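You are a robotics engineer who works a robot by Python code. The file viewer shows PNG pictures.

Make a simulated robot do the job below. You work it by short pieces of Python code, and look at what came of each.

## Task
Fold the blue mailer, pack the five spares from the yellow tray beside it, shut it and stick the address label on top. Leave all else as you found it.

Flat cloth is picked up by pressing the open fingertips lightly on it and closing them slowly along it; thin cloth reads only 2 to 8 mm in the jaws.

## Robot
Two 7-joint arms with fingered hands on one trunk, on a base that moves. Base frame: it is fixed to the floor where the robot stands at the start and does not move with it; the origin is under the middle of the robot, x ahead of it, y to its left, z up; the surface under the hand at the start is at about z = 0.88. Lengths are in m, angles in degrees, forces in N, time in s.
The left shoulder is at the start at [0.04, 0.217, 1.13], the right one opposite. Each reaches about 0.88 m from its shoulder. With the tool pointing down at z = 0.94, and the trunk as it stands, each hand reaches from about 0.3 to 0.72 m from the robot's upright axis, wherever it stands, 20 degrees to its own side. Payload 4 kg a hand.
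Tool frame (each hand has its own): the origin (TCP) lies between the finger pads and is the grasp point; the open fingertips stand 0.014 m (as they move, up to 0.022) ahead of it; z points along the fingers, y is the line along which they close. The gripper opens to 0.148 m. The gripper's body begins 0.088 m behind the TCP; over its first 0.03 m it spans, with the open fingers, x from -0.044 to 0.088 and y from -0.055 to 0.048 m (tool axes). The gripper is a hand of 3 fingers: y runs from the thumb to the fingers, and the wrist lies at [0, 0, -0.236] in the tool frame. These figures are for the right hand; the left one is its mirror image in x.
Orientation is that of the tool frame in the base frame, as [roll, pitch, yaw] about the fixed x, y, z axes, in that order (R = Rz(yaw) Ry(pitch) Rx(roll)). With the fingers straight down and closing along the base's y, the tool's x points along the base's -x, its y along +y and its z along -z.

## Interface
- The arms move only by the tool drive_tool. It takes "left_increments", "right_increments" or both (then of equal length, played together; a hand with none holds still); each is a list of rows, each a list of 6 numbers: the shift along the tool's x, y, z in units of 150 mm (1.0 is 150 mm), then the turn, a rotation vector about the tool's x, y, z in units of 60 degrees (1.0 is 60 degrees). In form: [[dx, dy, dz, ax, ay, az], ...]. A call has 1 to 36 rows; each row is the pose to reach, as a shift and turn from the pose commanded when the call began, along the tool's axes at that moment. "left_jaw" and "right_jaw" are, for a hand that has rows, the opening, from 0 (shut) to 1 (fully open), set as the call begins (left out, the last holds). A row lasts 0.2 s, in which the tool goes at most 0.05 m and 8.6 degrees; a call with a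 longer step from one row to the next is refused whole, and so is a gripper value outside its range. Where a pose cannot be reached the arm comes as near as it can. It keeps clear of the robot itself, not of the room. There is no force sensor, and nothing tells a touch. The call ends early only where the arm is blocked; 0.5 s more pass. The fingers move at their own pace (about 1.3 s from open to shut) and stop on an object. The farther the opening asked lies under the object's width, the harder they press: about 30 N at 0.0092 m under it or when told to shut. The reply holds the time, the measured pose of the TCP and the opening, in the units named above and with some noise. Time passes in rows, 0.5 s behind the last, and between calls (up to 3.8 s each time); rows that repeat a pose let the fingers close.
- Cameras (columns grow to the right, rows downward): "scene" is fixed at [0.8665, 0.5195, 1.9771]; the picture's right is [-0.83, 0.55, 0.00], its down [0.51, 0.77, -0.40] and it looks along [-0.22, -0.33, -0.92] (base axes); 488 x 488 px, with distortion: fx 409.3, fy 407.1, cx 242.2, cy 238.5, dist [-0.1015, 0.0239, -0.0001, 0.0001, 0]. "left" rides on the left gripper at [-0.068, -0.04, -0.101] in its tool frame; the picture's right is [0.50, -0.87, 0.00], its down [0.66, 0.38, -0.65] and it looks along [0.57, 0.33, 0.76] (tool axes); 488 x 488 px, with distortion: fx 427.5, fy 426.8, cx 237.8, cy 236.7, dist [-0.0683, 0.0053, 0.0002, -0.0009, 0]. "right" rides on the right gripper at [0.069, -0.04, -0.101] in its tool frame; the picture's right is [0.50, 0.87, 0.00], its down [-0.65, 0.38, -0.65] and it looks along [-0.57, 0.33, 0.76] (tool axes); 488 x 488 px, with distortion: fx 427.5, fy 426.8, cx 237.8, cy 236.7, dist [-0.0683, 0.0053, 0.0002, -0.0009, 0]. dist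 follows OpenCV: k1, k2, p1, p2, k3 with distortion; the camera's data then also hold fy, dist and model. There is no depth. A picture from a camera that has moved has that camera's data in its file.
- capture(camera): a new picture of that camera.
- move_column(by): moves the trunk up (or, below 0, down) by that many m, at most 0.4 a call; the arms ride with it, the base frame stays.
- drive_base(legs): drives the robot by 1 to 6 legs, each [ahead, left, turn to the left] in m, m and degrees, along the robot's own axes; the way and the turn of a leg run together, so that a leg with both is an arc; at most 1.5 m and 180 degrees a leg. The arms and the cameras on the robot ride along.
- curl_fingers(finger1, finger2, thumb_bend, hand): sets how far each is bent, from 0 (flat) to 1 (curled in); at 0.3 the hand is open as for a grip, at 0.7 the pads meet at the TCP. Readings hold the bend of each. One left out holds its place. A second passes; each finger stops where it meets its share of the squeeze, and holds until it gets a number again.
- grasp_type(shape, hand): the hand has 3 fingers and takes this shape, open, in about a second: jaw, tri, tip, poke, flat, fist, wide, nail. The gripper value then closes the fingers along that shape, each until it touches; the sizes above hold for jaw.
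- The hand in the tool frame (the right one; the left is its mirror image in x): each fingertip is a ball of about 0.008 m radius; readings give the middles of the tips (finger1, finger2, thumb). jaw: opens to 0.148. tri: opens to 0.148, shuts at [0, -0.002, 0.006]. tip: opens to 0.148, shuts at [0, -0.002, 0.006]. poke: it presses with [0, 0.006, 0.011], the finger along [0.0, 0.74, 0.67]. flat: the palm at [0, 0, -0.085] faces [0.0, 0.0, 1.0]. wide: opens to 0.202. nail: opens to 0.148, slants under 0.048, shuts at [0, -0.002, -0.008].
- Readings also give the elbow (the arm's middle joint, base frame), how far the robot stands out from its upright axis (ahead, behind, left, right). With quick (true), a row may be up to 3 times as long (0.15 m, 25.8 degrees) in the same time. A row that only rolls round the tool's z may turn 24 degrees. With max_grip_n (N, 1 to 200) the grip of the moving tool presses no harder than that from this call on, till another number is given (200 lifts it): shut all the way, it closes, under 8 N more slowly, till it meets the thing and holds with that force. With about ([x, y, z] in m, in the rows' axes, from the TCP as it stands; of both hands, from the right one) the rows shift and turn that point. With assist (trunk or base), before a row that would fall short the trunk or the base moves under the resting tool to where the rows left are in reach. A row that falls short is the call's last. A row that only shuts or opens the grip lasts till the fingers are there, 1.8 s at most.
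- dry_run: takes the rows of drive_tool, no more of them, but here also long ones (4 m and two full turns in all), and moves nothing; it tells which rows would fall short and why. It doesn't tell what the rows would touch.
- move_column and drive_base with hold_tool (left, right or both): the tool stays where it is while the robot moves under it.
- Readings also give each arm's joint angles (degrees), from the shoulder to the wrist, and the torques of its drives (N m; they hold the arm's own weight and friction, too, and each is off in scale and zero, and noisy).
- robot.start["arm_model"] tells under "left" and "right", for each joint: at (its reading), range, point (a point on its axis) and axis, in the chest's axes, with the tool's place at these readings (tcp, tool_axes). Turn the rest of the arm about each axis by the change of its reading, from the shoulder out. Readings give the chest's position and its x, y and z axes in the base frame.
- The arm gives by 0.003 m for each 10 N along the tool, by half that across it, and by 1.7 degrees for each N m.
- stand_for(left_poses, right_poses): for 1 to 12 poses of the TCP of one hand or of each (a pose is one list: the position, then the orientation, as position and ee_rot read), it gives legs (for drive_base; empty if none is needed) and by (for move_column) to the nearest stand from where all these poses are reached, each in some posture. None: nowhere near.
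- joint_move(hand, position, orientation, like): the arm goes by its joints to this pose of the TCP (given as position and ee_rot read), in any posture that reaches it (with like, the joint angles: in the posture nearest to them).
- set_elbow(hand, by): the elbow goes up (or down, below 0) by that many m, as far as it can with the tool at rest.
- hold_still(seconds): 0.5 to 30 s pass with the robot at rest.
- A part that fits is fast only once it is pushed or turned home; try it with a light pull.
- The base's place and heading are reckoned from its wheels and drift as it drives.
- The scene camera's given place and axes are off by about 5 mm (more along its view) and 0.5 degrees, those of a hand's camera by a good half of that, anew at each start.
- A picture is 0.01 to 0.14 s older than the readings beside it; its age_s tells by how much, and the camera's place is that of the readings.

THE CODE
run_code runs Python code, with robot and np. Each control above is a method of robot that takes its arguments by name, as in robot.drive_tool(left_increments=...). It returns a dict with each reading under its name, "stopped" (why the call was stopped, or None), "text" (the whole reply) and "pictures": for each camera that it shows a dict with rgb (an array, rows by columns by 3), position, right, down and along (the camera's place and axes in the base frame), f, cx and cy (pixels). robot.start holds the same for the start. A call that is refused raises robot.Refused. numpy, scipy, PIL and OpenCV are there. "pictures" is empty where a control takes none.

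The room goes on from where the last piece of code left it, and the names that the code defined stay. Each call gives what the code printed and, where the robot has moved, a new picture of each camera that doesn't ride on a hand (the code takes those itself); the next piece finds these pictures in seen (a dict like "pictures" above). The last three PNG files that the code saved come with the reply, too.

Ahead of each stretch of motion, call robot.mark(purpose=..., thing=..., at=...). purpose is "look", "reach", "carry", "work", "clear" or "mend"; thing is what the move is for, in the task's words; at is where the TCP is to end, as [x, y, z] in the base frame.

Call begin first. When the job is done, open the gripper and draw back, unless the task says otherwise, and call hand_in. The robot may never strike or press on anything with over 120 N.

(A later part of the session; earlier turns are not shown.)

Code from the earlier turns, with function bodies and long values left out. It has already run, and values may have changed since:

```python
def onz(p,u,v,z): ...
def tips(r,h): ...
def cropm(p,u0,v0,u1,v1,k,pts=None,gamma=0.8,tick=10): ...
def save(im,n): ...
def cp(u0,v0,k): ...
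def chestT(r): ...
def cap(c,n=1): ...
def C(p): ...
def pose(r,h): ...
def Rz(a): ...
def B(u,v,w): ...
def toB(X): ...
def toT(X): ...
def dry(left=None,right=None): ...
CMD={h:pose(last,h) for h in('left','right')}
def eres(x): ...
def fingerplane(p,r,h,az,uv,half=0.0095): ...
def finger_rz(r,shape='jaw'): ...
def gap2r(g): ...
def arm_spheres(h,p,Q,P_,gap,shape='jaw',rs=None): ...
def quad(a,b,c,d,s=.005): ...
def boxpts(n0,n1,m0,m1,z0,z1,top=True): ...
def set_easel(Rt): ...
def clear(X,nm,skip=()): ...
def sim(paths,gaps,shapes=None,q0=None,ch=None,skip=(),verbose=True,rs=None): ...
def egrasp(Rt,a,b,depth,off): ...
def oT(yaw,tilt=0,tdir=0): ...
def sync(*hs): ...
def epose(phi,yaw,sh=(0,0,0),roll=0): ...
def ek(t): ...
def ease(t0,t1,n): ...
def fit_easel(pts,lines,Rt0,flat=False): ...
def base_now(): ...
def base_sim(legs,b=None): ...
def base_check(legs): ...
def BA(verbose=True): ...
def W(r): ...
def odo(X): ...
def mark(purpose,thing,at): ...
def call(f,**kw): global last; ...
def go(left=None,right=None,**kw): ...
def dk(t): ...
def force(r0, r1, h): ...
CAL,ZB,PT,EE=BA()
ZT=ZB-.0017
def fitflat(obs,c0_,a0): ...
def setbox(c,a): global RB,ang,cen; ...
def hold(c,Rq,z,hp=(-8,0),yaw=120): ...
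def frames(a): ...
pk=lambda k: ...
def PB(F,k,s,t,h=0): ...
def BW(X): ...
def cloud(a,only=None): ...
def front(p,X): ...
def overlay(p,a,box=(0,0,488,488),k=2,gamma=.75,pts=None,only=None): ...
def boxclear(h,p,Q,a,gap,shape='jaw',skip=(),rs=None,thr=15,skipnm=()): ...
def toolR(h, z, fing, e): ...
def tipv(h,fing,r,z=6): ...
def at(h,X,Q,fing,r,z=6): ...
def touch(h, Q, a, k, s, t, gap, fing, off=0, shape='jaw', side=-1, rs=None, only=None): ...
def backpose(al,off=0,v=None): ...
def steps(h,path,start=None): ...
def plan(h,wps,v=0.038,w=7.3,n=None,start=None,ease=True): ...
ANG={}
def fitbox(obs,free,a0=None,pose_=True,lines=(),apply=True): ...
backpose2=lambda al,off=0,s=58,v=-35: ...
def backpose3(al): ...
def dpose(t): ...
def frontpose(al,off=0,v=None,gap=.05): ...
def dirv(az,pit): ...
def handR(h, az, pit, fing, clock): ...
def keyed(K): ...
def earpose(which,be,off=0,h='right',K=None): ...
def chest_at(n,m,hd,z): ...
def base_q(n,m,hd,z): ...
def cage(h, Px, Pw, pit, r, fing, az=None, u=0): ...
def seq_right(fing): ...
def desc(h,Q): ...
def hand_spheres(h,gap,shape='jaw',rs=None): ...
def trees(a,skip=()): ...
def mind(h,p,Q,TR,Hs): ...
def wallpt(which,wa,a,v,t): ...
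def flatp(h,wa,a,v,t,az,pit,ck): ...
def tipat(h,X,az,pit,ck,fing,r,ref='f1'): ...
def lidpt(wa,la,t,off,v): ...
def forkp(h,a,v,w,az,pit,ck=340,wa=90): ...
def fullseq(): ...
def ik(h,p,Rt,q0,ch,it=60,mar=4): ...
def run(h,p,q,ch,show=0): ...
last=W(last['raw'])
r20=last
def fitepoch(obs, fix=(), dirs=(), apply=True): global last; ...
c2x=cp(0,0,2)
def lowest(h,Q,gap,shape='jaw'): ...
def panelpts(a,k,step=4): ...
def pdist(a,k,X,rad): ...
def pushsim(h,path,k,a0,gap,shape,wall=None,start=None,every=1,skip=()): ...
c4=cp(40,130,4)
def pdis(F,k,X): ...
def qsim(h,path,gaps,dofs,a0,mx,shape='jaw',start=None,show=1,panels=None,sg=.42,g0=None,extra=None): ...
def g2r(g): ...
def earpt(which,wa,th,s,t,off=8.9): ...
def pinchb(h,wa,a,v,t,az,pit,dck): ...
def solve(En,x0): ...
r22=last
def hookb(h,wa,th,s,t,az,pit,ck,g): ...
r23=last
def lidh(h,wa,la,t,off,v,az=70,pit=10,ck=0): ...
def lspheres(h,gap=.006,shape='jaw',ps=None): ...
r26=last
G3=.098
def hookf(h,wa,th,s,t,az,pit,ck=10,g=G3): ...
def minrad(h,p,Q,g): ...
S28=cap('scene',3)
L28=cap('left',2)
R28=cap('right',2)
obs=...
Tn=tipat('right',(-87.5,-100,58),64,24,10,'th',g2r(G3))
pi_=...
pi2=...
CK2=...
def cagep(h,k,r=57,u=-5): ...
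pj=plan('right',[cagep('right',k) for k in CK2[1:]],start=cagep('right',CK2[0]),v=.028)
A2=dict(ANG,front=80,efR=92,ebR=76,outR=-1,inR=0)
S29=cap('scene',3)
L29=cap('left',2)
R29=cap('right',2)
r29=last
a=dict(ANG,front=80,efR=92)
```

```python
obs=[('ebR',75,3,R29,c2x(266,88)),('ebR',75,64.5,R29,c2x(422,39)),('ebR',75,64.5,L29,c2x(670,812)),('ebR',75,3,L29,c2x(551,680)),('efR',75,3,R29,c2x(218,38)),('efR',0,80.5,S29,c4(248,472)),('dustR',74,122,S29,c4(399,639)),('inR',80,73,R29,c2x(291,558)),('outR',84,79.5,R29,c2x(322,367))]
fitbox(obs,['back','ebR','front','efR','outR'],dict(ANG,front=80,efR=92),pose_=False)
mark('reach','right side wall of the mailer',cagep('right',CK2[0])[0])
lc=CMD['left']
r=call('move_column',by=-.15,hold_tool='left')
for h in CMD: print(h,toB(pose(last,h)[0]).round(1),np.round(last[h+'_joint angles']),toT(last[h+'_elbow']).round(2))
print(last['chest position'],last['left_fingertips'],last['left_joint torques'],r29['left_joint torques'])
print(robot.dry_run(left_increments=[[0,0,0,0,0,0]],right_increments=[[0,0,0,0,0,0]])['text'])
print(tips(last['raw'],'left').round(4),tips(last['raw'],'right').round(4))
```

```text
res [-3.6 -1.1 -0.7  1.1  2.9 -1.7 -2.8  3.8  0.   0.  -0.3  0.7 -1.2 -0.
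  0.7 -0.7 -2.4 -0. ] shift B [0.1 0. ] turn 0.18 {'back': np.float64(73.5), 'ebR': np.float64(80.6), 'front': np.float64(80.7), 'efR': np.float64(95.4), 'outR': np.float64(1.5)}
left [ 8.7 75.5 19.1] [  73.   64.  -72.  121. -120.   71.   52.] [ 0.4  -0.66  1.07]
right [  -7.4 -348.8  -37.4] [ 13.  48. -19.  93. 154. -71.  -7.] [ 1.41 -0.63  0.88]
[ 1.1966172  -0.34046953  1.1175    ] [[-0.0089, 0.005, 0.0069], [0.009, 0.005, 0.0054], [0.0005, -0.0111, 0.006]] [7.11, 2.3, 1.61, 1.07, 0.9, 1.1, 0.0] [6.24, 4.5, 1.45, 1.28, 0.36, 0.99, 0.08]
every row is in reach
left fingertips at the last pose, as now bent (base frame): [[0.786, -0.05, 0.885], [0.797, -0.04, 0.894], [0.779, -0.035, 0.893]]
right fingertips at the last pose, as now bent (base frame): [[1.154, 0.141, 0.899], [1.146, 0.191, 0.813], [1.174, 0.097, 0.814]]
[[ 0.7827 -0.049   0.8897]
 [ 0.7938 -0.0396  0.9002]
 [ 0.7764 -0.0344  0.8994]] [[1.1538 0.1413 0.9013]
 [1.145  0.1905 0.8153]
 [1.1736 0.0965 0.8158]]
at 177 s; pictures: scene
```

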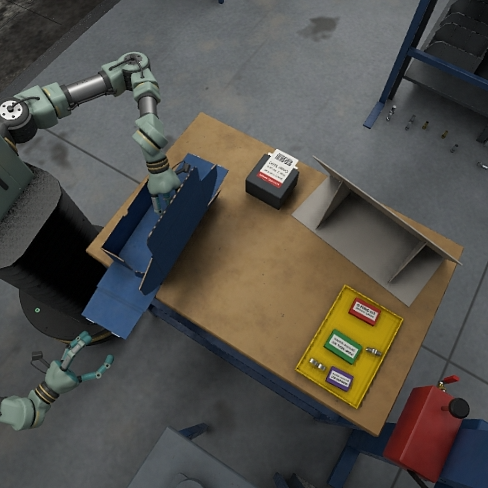

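```python
CMD['right']=(CMD['right'][0]-[0,0,.1505],CMD['right'][1])
pj0=plan('right',[(B(-7,-335,-68),handR('right',78,3,'f1',0)),cagep('right',CK2[0])],v=.03)
pj=plan('right',[cagep('right',k) for k in CK2[1:7]],start=pj0[-1],v=.028); print(len(pj0),len(pj))
print([boxclear('right',*p,ANG,G3,thr=20) for p in pj0])
sim({'right':pj0+pj},{'right':G3})
if dry(right=pj0+pj):
    mark('work','right side wall of the mailer',pj[-1][0])
    r=go(right=pj0+pj)
    S30=cap('scene',3); L30=cap('left',2); R30=cap('right',2); r30=last
    a=dict(ANG,outR=89,inR=45,ebR=90,back=71)
    save(overlay(S30,a,(40,130,290,380),4),'a.png'); save(overlay(L30,a,k=2),'b.png'); save(overlay(R30,a,k=2),'c.png')
```

```text
4 12
['', 'inR:20f1tip', 'inR:5f1', 'inR:2f1']
right 16 rows err 0.0001 q [ 52.  32. -45. 109. 115. -70.  50.] elb [ 1.3  -0.46  0.94] wr [ 1.09 -0.33  1.06]
   r-table 46 f2tip@12
DRY: ok
right B [  -4.2 -127.7   84.8] err [ 0.8 -0.8  2.3] ang 0.4 gap 0.0988 q [ 56.  35. -51. 109. 116. -64.  46.] elbT [ 1.31 -0.45  0.96]
at 181 s; pictures: scene, a.png, b.png, c.png
```

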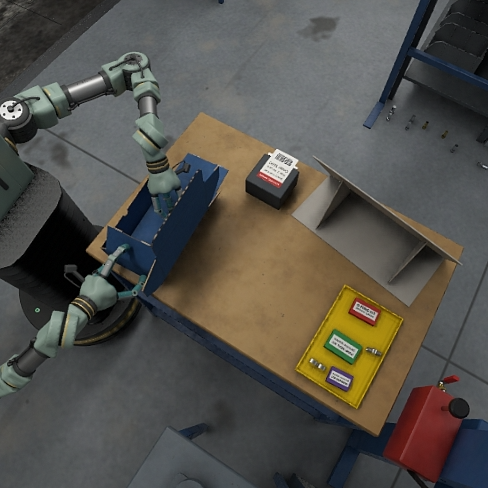

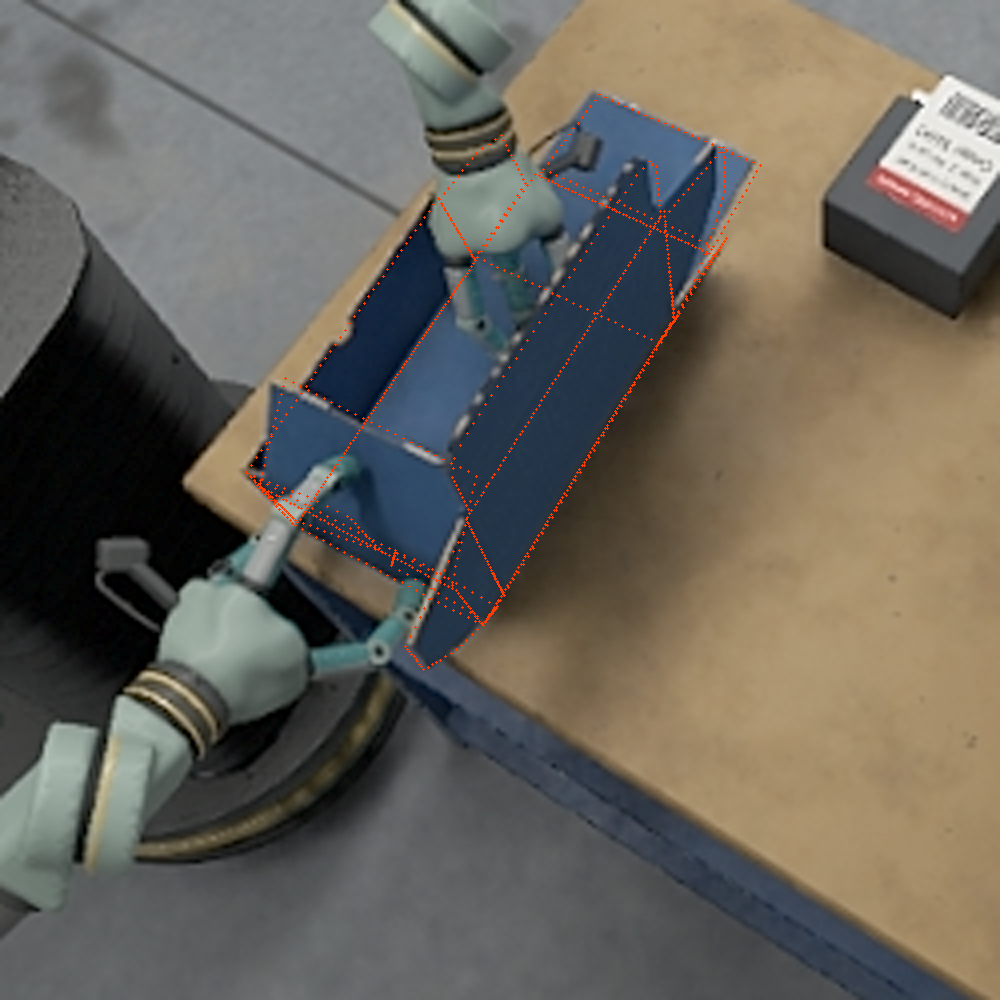

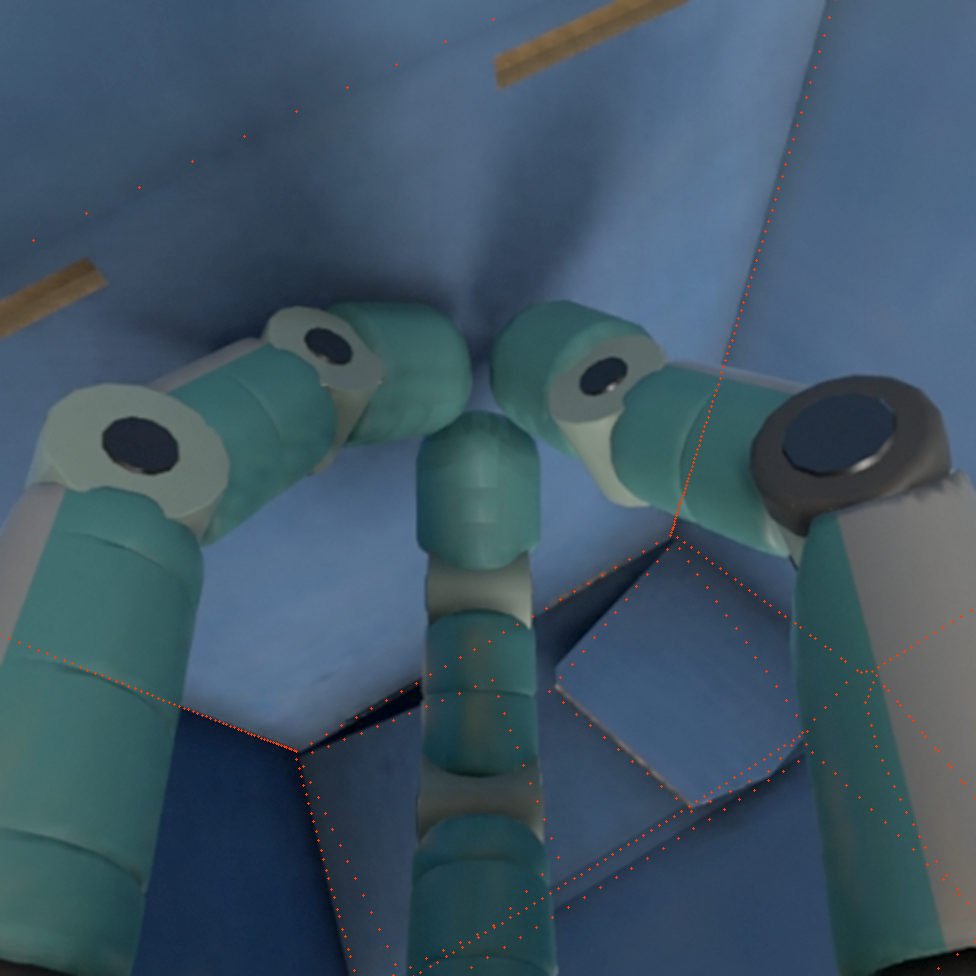

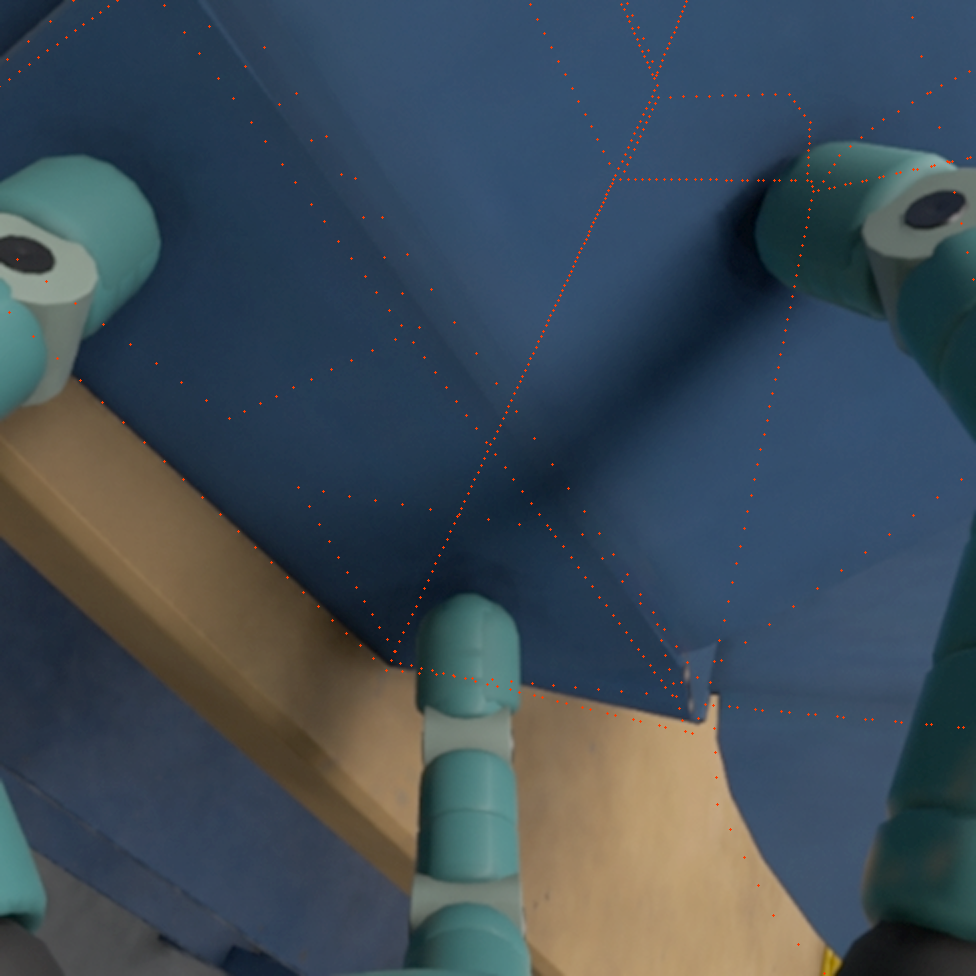

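```python
_hs3=hand_spheres
def hand_spheres(h,gap,shape='jaw',rs=None):
    if isinstance(shape,tuple): return _hs3(h,.05,'jaw',[gap*1000,shape[1],shape[1]])
    return _hs3(h,gap,shape,rs)
print([(r['right_bend'][0],round(np.hypot(*r['right_fingertips'][0][:2])*1000,1),r['right_fingertips'][0][2]) for r in(r22,r23,r26,r29,r30)],r30['right_fingertips'])
ANG.update(outR=88,inR=47,ebR=89,back=71.5,efR=95,front=80.5)
CK3=[(-9.5,54,40,90),(-9.5,52,58,90),(-9.5,49,72,90),(-9.5,45,86,90)]
pk_=plan('right',[cagep('right',k) for k in CK3],w=6.5); print(len(pk_))
a2,m2=qsim('right',pk_,G3,['outR','inR','back','ebR','front','efR'],ANG,dict(front=150,back=140,ebR=160,efR=171,outR=88,inR=50))
a3,m3=qsim('right',[pk_[-1]]*7,[.05,.04,.03,.02,.01,.003,-.002],['outR','inR','back','ebR','front','efR'],a2,m2,('f1',57),start=pk_[-1],g0=.057)
print([boxclear('right',*p,ANG,G3,skip=('outR','inR','topR','ebR','efR'),thr=25) for p in pk_])
sim({'right':pk_},{'right':G3}); dry(right=pk_)
```

```text
[(0.31, np.float64(79.9), 0.0079), (0.55, np.float64(35.2), 0.006), (0.5, np.float64(44.8), 0.006), (0.43, np.float64(57.2), 0.0061), (0.44, np.float64(55.7), 0.0067)] [[0.0484, 0.0275, 0.0067], [-0.0496, 0.0279, 0.0065], [0.0, -0.057, 0.0061]]
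12
0 [  -5 -125   82] {'outR': 89, 'inR': 46, 'back': 71, 'ebR': 89, 'front': 80, 'efR': 92} thtip>outR(54,-55)1.6N f1tip>inR(48,-5)0.3N ebR>topR 0.2N | low 46
1 [  -5 -122   81] {'outR': 89, 'inR': 55, 'back': 71, 'ebR': 89, 'front': 80, 'efR': 92} thtip>outR(54,-55)1.5N f1tip>inR(50,-5)0.6N ebR>topR 0.6N | low 46
2 [  -5 -120   80] {'outR': 89, 'inR': 63, 'back': 71, 'ebR': 90, 'front': 80, 'efR': 92} thtip>outR(54,-55)1.4N f1tip>inR(51,-5)0.7N ebR>topR 0.7N | low 46
3 [  -5 -117   78] {'outR': 89, 'inR': 71, 'back': 71, 'ebR': 91, 'front': 80, 'efR': 92} thtip>outR(54,-55)1.4N f1tip>inR(53,-5)0.8N ebR>topR 0.7N | low 45
4 [  -5 -115   76] {'outR': 89, 'inR': 68, 'back': 71, 'ebR': 91, 'front': 80, 'efR': 91} f2tip>outR(53,45)1.3N f1>inR(56,-5)23.2N ebR>topR 0.4N | low 45
5 [  -5 -112   73] {'outR': 89, 'inR': 69, 'back': 71, 'ebR': 91, 'front': 80, 'efR': 91} thtip>outR(52,-55)1.1N f1>inR(58,-5)26.1N ebR>topR 0.5N | low 44
6 [  -5 -110   70] {'outR': 89, 'inR': 71, 'back': 71, 'ebR': 91, 'front': 80, 'efR': 91} thtip>outR(51,-55)1.1N f1>inR(61,-5)26.1N ebR>topR 0.5N | low 43
7 [  -5 -109   67] {'outR': 89, 'inR': 72, 'back': 71, 'ebR': 91, 'front': 79, 'efR': 91} thtip>outR(50,-55)1.2N f1>inR(64,-5)25.4N ebR>topR 0.5N | low 42
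8 [  -5 -107   63] {'outR': 89, 'inR': 74, 'back': 71, 'ebR': 91, 'front': 79, 'efR': 91} f2tip>outR(49,45)1.2N f1>inR(67,-5)25.4N ebR>topR 0.5N | low 41
9 [  -5 -106   59] {'outR': 89, 'inR': 77, 'back': 71, 'ebR': 91, 'front': 79, 'efR': 91} thtip>outR(47,-55)1.3N f1>inR(70,-5)25.4N ebR>topR 0.5N | low 39
10 [  -5 -105   55] {'outR': 89, 'inR': 78, 'back': 71, 'ebR': 91, 'front': 79, 'efR': 90} th>outR(53,-56)1.9N f1>inR(75,-5)25.5N ebR>topR 0.7N | low 38
11 [  -5 -104   53] {'outR': 90, 'inR': 75, 'back': 71, 'ebR': 91, 'front': 79, 'efR': 90} th>outR(53,-56)1.8N f1>inR(71,-5)23.5N ebR>topR 0.7N | low 37
0 [  -5 -104   53] {'outR': 90, 'inR': 75, 'back': 71, 'ebR': 92, 'front': 79, 'efR': 90} f2>outR(52,46)2.0N f1>inR(69,-5)23.3N ebR>topR 0.8N | low 37
1 [  -5 -104   53] {'outR': 90, 'inR': 76, 'back': 71, 'ebR': 92, 'front': 79, 'efR': 90} f2>outR(52,46)1.5N f1>inR(67,-5)22.9N ebR>topR 0.8N | low 37
2 [  -5 -104   53] {'outR': 90, 'inR': 77, 'back': 71, 'ebR': 92, 'front': 79, 'efR': 90} f2>outR(52,46)1.4N f1>inR(63,-5)22.4N ebR>topR 0.7N | low 37
3 [  -5 -104   53] {'outR': 90, 'inR': 78, 'back': 71, 'ebR': 92, 'front': 79, 'efR': 90} f2>outR(52,46)1.4N f1>inR(58,-5)21.8N ebR>topR 0.7N | low 37
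4 [  -5 -104   53] {'outR': 90, 'inR': 79, 'back': 71, 'ebR': 93, 'front': 79, 'efR': 90} f2>outR(52,46)1.4N f1>inR(52,-5)21.5N ebR>topR 0.7N | low 37
5 [  -5 -104   53] {'outR': 90, 'inR': 79, 'back': 71, 'ebR': 93, 'front': 78, 'efR': 90} f2>outR(52,46)1.5N f1>inR(46,-5)21.4N ebR>topR 0.6N | low 37
6 [  -5 -104   53] {'outR': 90, 'inR': 79, 'back': 71, 'ebR': 93, 'front': 78, 'efR': 90} f2>outR(52,46)1.7N f1>inR(42,-5)21.8N ebR>topR 0.5N efR>topR 0.1N | low 37
['', '', '', '', '', '', '', '', '', '', '', 'front:25th']
right 12 rows err 0.0000 q [  97.    9.  -90.   91.  131. -105.   88.] elb [ 1.14 -0.38  1.16] wr [ 0.87 -0.35  1.17]
   r-table 39 f2tip@11 | a- 79 f2/f1@11
DRY: ok
at 181 s; pictures: scene
```

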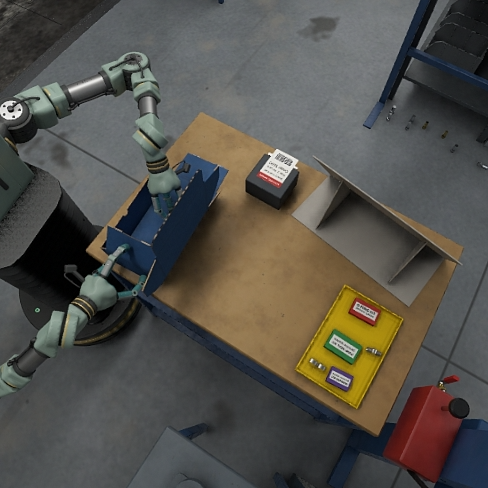

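```python
CK3=[(-9.5,54,40,90),(-9.5,52,58,90),(-9.5,49,72,90),(-9.5,45,84,90)]
pk_=plan('right',[cagep('right',k) for k in CK3],w=6.5)
mark('work','right inner wall of the mailer',pk_[-1][0])
r=go(right=pk_); print(r['right_fingertips'])
S31=cap('scene',3); L31=cap('left',2); R31=cap('right',2); r31=last
a=dict(ANG,outR=89,inR=122,ebR=90,back=73)
save(overlay(S31,a,(40,130,290,380),4),'a.png'); save(overlay(L31,a,k=2),'b.png'); save(overlay(R31,a,k=2),'c.png')
```

```text
STOP stopped in row 12 (right hand): the arm was blocked; the commanded pose is now the measured one
right B [ 1.000e-01 -1.042e+02  9.390e+01] err [ 5.1  0.6 40. ] ang 10.5 gap 0.1061 q [ 95.  16. -82.  96. 127. -99.  84.] elbT [ 1.19 -0.38  1.16]
[[0.0473, 0.0229, 0.01], [-0.0496, 0.0279, 0.0065], [0.0, -0.057, 0.0061]]
at 185 s; pictures: scene, a.png, b.png, c.png
```

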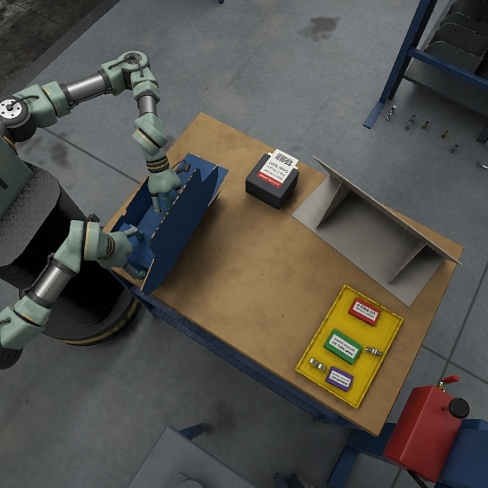

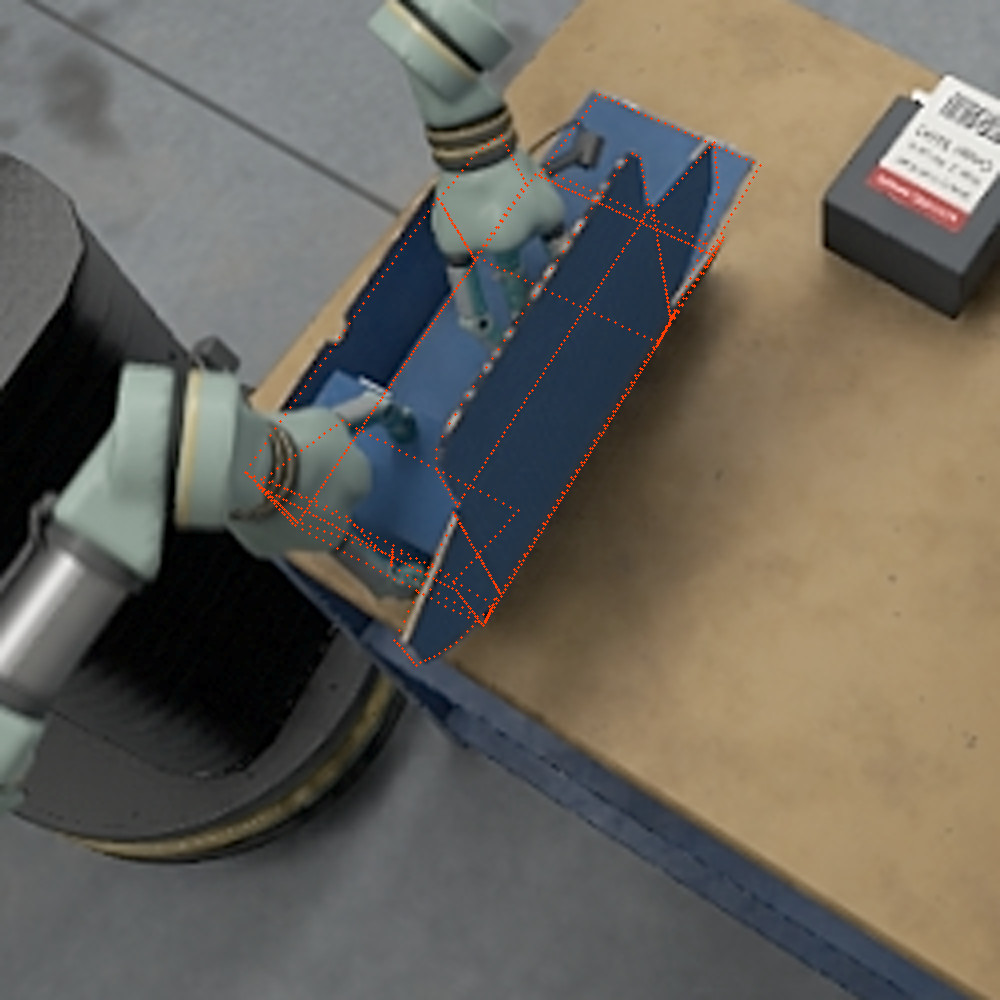

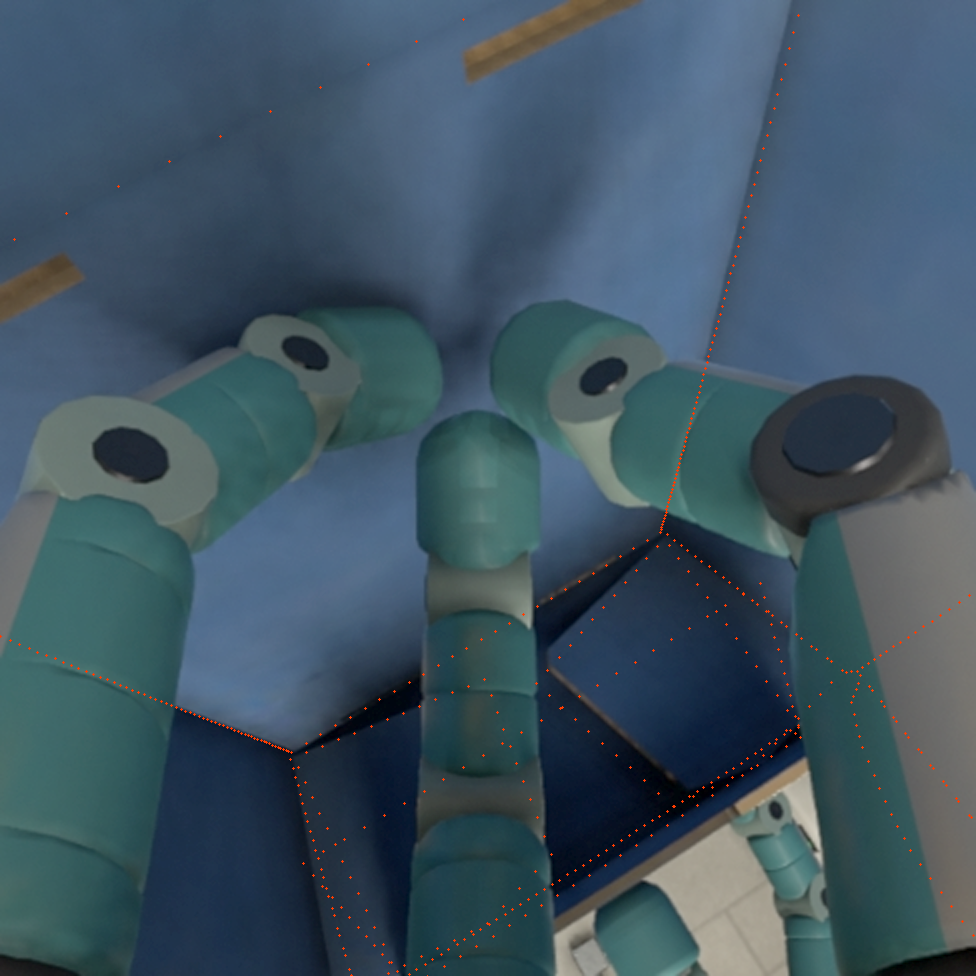

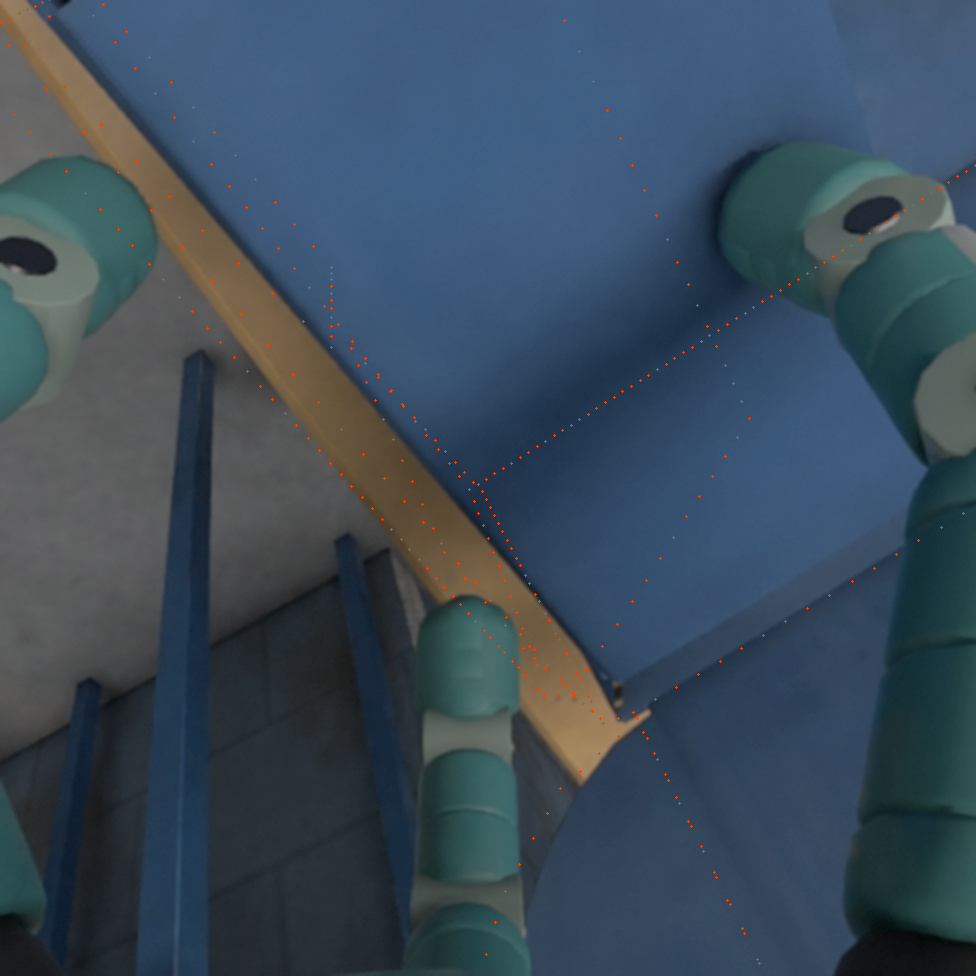

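```python
sync('right'); print(last['text'][:200]); print(toB(tips(last,'right')).round(1),desc('right',pose(last,'right')[1]),toB(pose(last,'left')[0]),force(r30,last,'right'))
L31=cap('left',8); R31=cap('right',6); S31=cap('scene',8)
save(cropm(L31,120,240,420,488,4,None,.45),'a.png'); save(cropm(R31,230,250,400,420,6,None,.6),'b.png'); save(cropm(S31,90,200,180,300,10,None,.6),'c.png')
```

```text
time_s: 184.6
left_position: [0.7807, -0.0432, 0.9035]
left_ee_rot: [-162.0, -31.2, 41.5]
left_finger_gap: 0.0055
left_shape: wide
left_bend: [0.67, 0.69, 0.68]
left_fingertips: [[-0.0083, 0.0096, 0.0
[[  -3.7  -51.1   99.1]
 [  49.3 -130.2   80.5]
 [ -49.  -129.7   79. ]] (86, 74, {'th': 236, 'f1': 356, 'f2': 116}) [11.31918395 77.09842445 21.42380682] [-5.2  3.  11.2]
at 185 s; pictures: a.png, b.png, c.png
```

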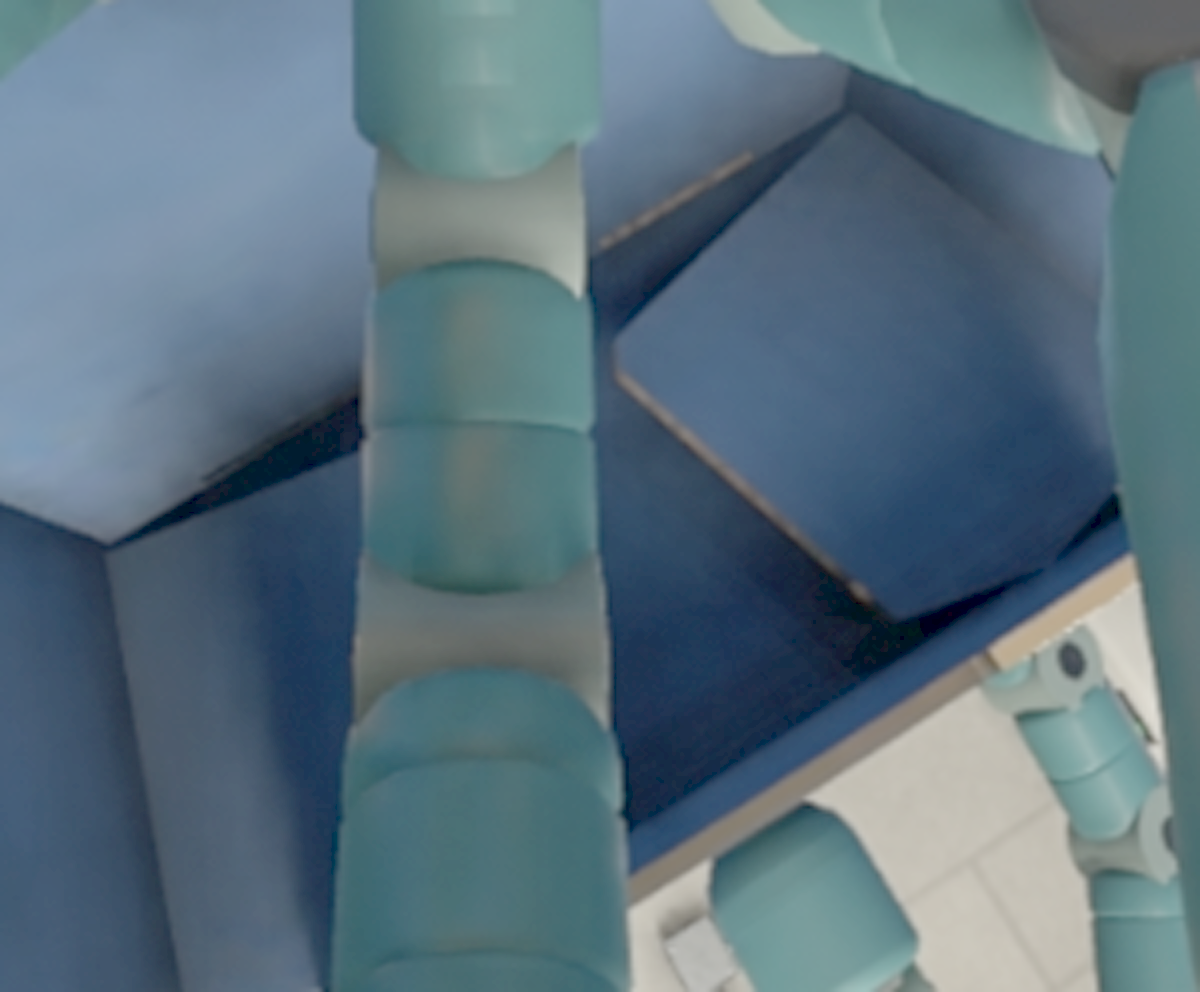

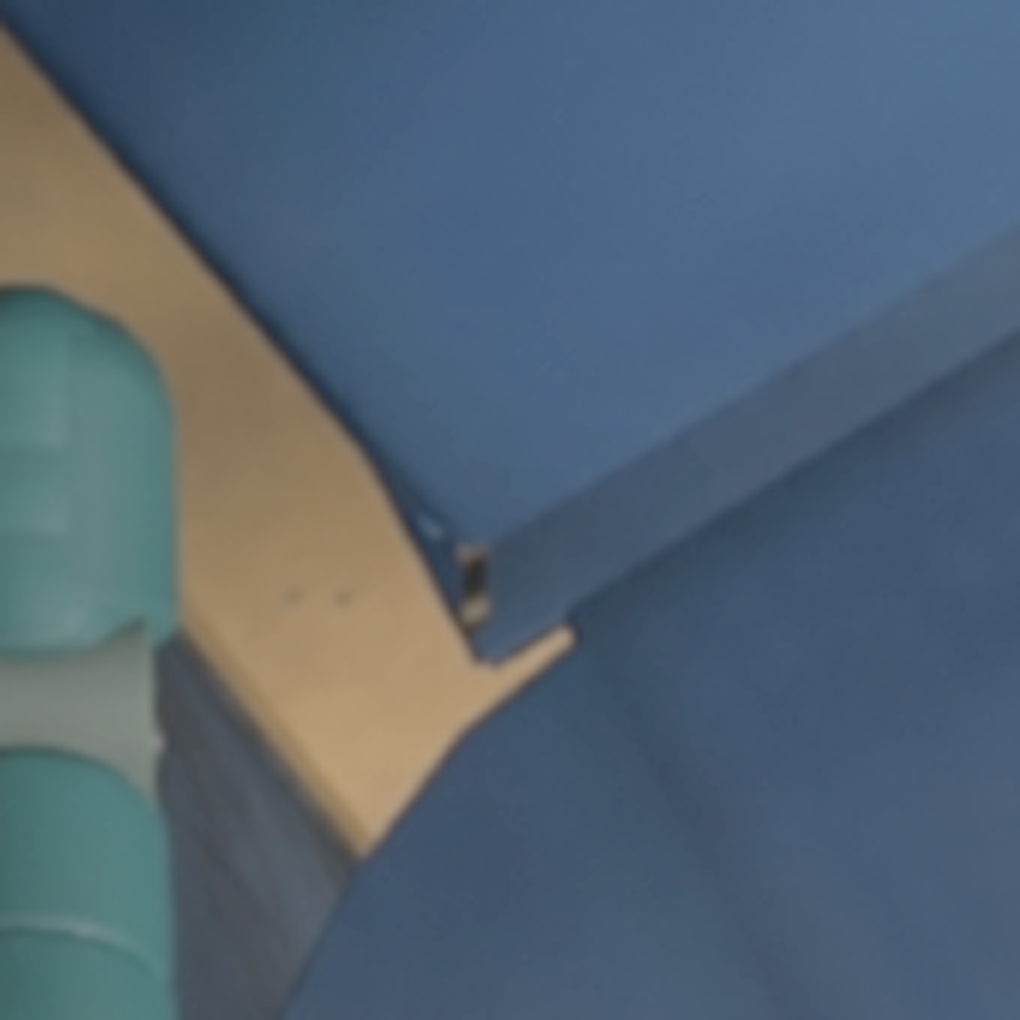

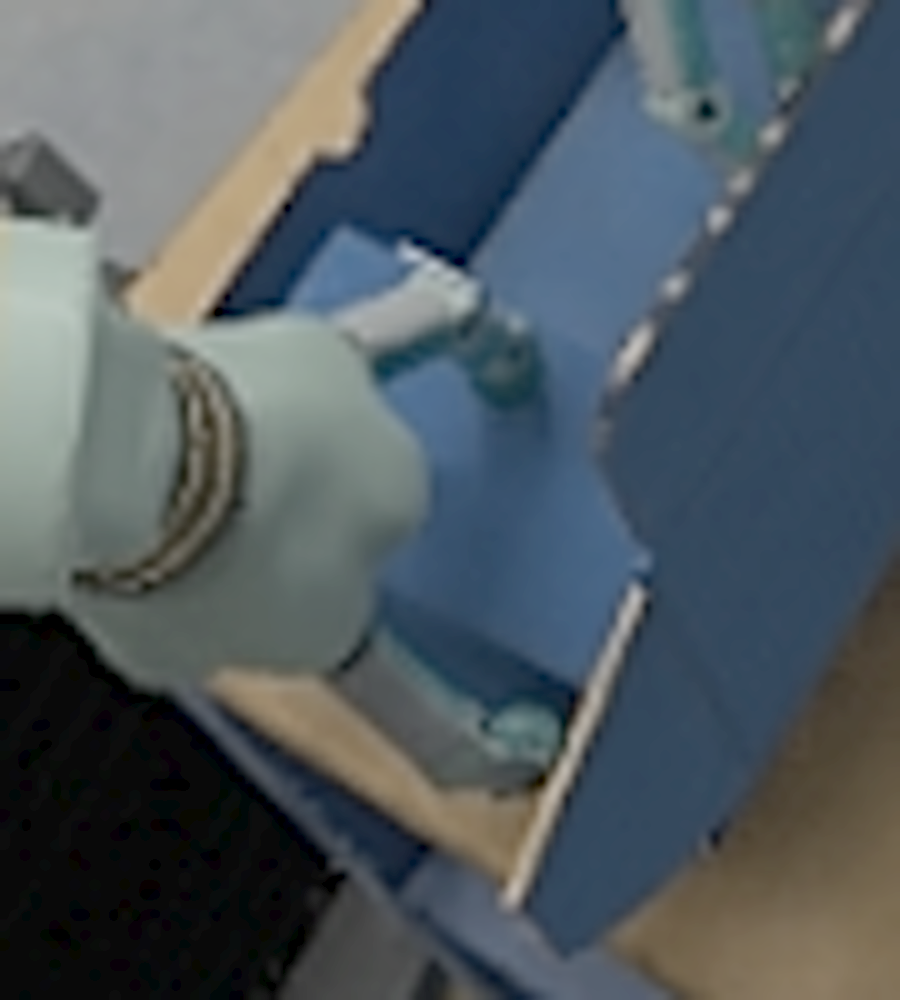

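```python
ca=cp(120,240,4); cc=cp(90,200,10)
obs=[('base',26,116.5,L31,c2x(465,67)),('base',-26,116.5,L31,c2x(73,266)),('base',59,-116.5,L31,ca(752,157)),('base',-79.5,-120,L31,ca(107,545)),('ebR',75,3,L31,ca(610,356)),('ebR',75,64.5,L31,ca(895,620)),('dustR',74,122,S31,cc(512,905)),('lid',154,-112,S31,cc(637,585)),('front',82.5,-15,S31,cc(320,158)),('front',82.5,15,S31,cc(365,92)),('inL',80,73,S31,c4(757,164)),('inL',80,-73,S31,c4(595,91)),('dustL',74,122,S31,c4(709,142)),('inR',80,-73,S31,cc(345,228))]
lines=[('front',(0,-120),(82,-120),L31,ca(178,985))]
fitbox(obs,['back','lid','ebR','front','inR'],dict(ANG,inR=88,outR=91),lines=lines)
def pinchL(wa,a,v,t,az=-72,pit=26,ck=330): return BW(wallpt('b',wa,a,v,t)),handR('left',az,pit,'f1',(-ck)%360)
wa=ANG['back']
for az,pit in((-72,26),(-65,30),(-80,24)):
    P=pinchL(wa,-.8,160,52,az,pit); print(az,pit,[boxclear('left',*P,ANG,g,thr=20) for g in(.06,.004)])
    Hs,nm=hand_spheres('left',.06); X=np.c_[P[0]+Hs[:,:3]@P[1].T,Hs[:,3]]; print({k:(round(v[0],3),v[1]) for k,v in clear(X,nm).items()})
    for sgn in(1,-1):
        Q0=CMD['left'][1]; Qm=handR('left',-62,42,'f1',(175+sgn*(72 if sgn<0 else 108))%360)
        p_=plan('left',[(B(-5,110,110),handR('left',-52,52,'f1',175+sgn*20)),(B(10,215,135),Qm),pinchL(wa,0,235,70,az,pit),P]); print(sgn,len(p_),end=' '); run('left',p_,np.array(last['left_joint angles']),chestT(last))
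```

```text
res [ 0.1  0.2  0.2  0.  -0.2 -3.2 -1.9 -1.8 -1.8  0.1  1.  -0.2 -1.5  0.
  0.6 -0.1 -1.5  0.6 -0.1 -1.4 -0.2  0.1 -0.2  1.   1.  -0.1 -1.7  1.7
  0.4] shift B [-0.6 -0.9] turn 0.50 {'back': np.float64(73.4), 'lid': np.float64(15.0), 'ebR': np.float64(110.6), 'front': np.float64(75.5), 'inR': np.float64(85.0)}
box T [ 0.7445 -0.3466  0.8821] yaw T 95.19
-72 26 ['back:16f1tip ebL:3thtip dustL:15f1tip outL:8th topL:14th inL:15th', 'ebL:-6thtip']
{'easel': (np.float64(0.179), 'f2'), 'disp': (np.float64(0.026), 'f2'), 'tray': (np.float64(0.391), 'f2'), 'table': (np.float64(0.01), 'th')}
1 39   err 0.1643 min [  35.   64. -143.   84. -117.    4. -168.] max [122.  77. -19. 119. -73.  92.  46.]
-1 24   err 0.0000 min [  65.   54.  -71.   45. -116.   72.   52.] max [ 79.  75. -62. 119. -66. 103. 106.]
-65 30 ['back:11f1tip lid:18f1tip ebL:4thtip dustL:12f1 outL:9th topL:18th', 'ebL:-6thtip dustL:19f1']
{'easel': (np.float64(0.184), 'f2'), 'disp': (np.float64(0.028), 'f2'), 'tray': (np.float64(0.394), 'f2'), 'table': (np.float64(0.011), 'th')}
1 38   err 0.1361 min [  45.   64. -140.   85. -117.   10. -168.] max [120.  77. -28. 119. -77.  90.  46.]
-1 25   err 0.0000 min [  64.   60.  -71.   59. -116.   71.   52.] max [ 79.  75. -61. 119. -69.  91. 121.]
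-80 24 ['ebL:2thtip dustL:18f1tip outL:7th topL:11th inL:12th', 'ebL:-6thtip']
{'easel': (np.float64(0.172), 'f2'), 'disp': (np.float64(0.024), 'f2'), 'tray': (np.float64(0.388), 'f2'), 'table': (np.float64(0.009), 'th')}
1 40   err 0.1881 min [  34.   33. -125.   10. -140. -133. -168.] max [107.  77. -16. 119. -73.  95.  46.]
-1 24   err 0.0311 min [  73.   33.  -81.   10. -116.   72.   52.] max [ 80.  75. -62. 119. -79. 135.  67.]
at 185 s; pictures: none, as the robot has not moved
```

```python
wa=ANG['back']
Ppre=pinchL(wa,4,245,75,-74,28,345); Pg=pinchL(wa,2,158,54,-74,26,345)
pl1=plan('left',[(B(4,95,75),handR('left',-52,54,'f1',165)),(B(0,170,135),handR('left',-58,46,'f1',115)),(B(40,235,125),handR('left',-66,37,'f1',62)),Ppre]); print(len(pl1))
pl2=plan('left',[Pg],start=Ppre,n=6)
print([boxclear('left',*p,ANG,.006,thr=20,skip=('base',)) for p in pl1]); print([boxclear('left',*p,ANG,.055,thr=15) for p in pl2])
sim({'left':pl1+pl2},{'left':[.006]*len(pl1)+[.055]*6})
if dry(left=pl1+pl2):
    mark('mend','left back ear of the mailer, to hold the back wall upright',Pg[0])
    r=go(left=pl1)
    S32=cap('scene',3); L32=cap('left',2); R32=cap('right',2); r32=last
    save(overlay(S32,ANG,(40,130,290,380),4),'a.png'); save(overlay(L32,ANG,k=2),'b.png')
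```

```text
24
['', '', '', '', '', '', '', '', '', '', '', '', '', '', '', '', '', '', '', '', '', '', '', '']
['', '', 'ebL:14f1tip', 'ebL:9f1tip dustL:10f1', 'ebL:6f1tip dustL:7f1', 'back:12f1tip ebL:6f1tip dustL:7f1']
left 30 rows err 0.0000 q [ 66.  57. -64.  66. -66.  85. 119.] elb [ 0.42 -0.63  1.05] wr [ 0.38 -0.35  1.04]
   l-disp 10 f2@26 | l-table 15 f1tip@0
DRY: ok
left B [ 97.4 247.3  78.7] err [0.3 2.3 5.7] ang 0.8 gap 0.0051 q [ 75.  56. -66.  45. -76. 107. 102.] elbT [ 0.42 -0.61  1.07]
at 191 s; pictures: scene, a.png, b.png
```

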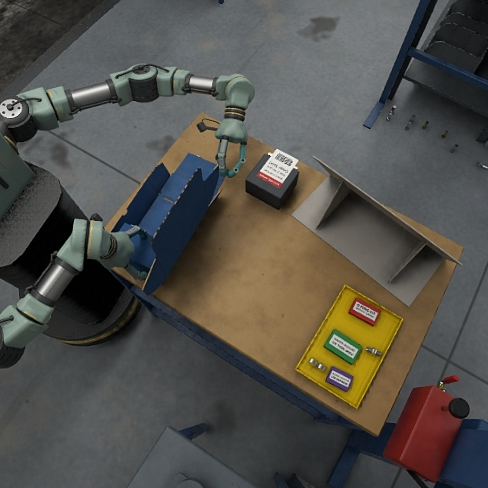

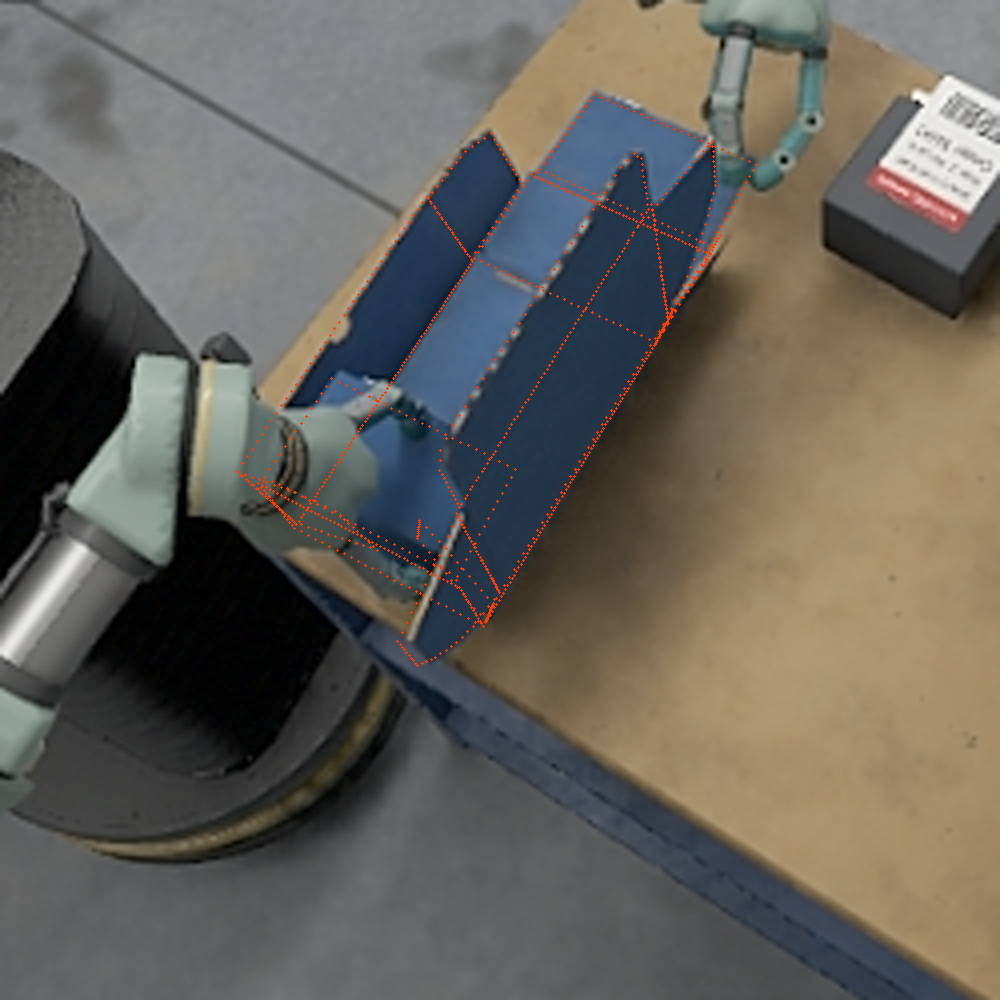

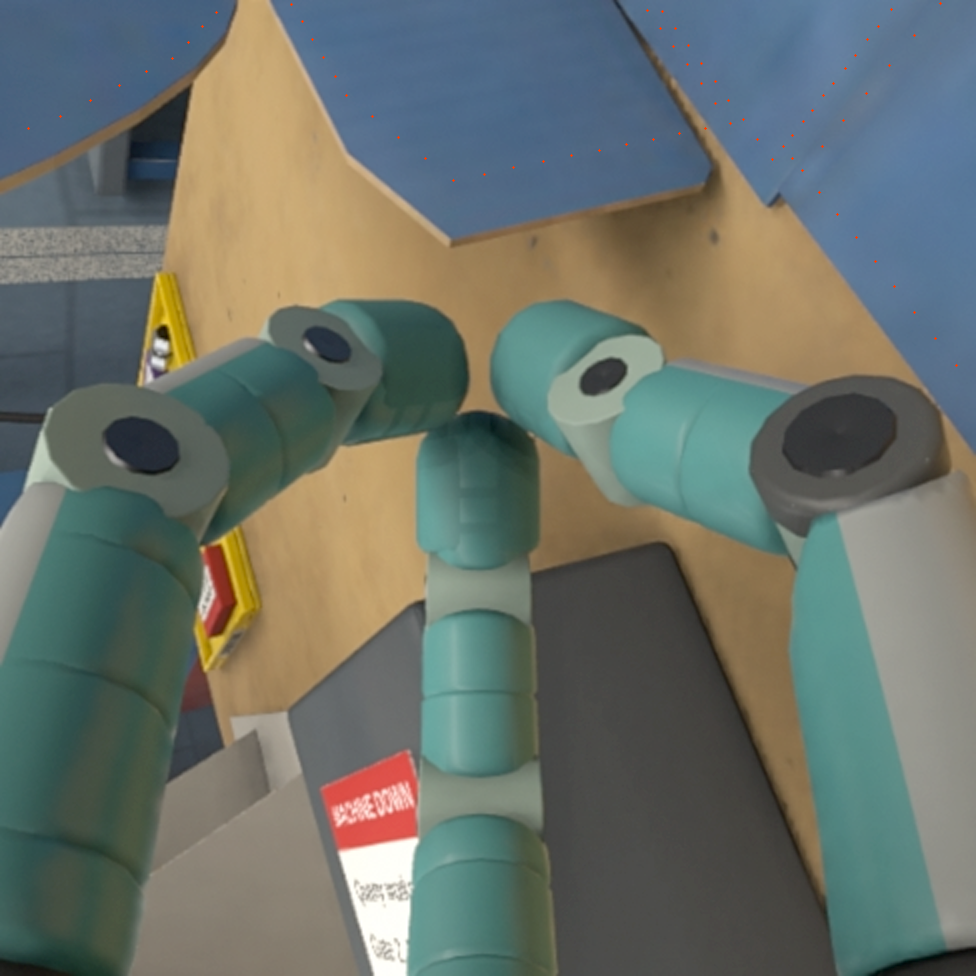

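```python
sync('left')
obs=[('ebL',75,64.5,L32,c2x(452,243)),('ebL',75,3,L32,c2x(712,180)),('ebL',48,76.5,L32,c2x(347,157)),('outL',84,79.5,L32,c2x(769,205))]
fitbox(obs,['back','ebL'],apply=False)
print(toB(onz(C(L32),*c2x(769,205),ZB)))
print(toB(pose(last,'right')[0]),toB(pose(r31,'right')[0]),last['chest position'],r31['chest position'],last['chest axes'],r31['chest axes'])
save(overlay(S32,ANG,(180,120,260,200),10,pts=tips(last,'left')),'a.png')
d=[toT(onz(C(L32),*c2x(*uv),z)).round(3) for uv,z in(((665,543),ZT),((665,543),.952),((290,710),.952))]; print(d)
```

```text
res [-1.  -0.1  2.   1.  -0.8  0.1 -0.7 -0.7] shift B [14.6  2.5] turn 2.11 {'back': np.float64(74.1), 'ebL': np.float64(-2.7)}
[ 85.87054121 213.28863963   0.        ]
[   2.8118946  -100.02928161   90.92380682] [  -0.15870414 -103.29509592   93.92380682] [ 1.19431794 -0.34058516  1.1227    ] [ 1.19602877 -0.34217357  1.1229    ] [[-0.52200752  0.85297294 -0.0046    ]
 [-0.85297294 -0.52200752 -0.0018    ]
 [-0.00392029  0.00297343  1.        ]] [[-5.23003416e-01  8.52366164e-01 -2.40000000e-03]
 [-8.52366164e-01 -5.23003416e-01  1.00000000e-04]
 [-1.21424061e-03  2.09179821e-03  1.00000000e+00]]
[array([ 0.478, -0.208,  0.88 ]), array([ 0.461, -0.288,  0.952]), array([ 0.48 , -0.089,  0.952])]
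at 191 s; pictures: a.png
```

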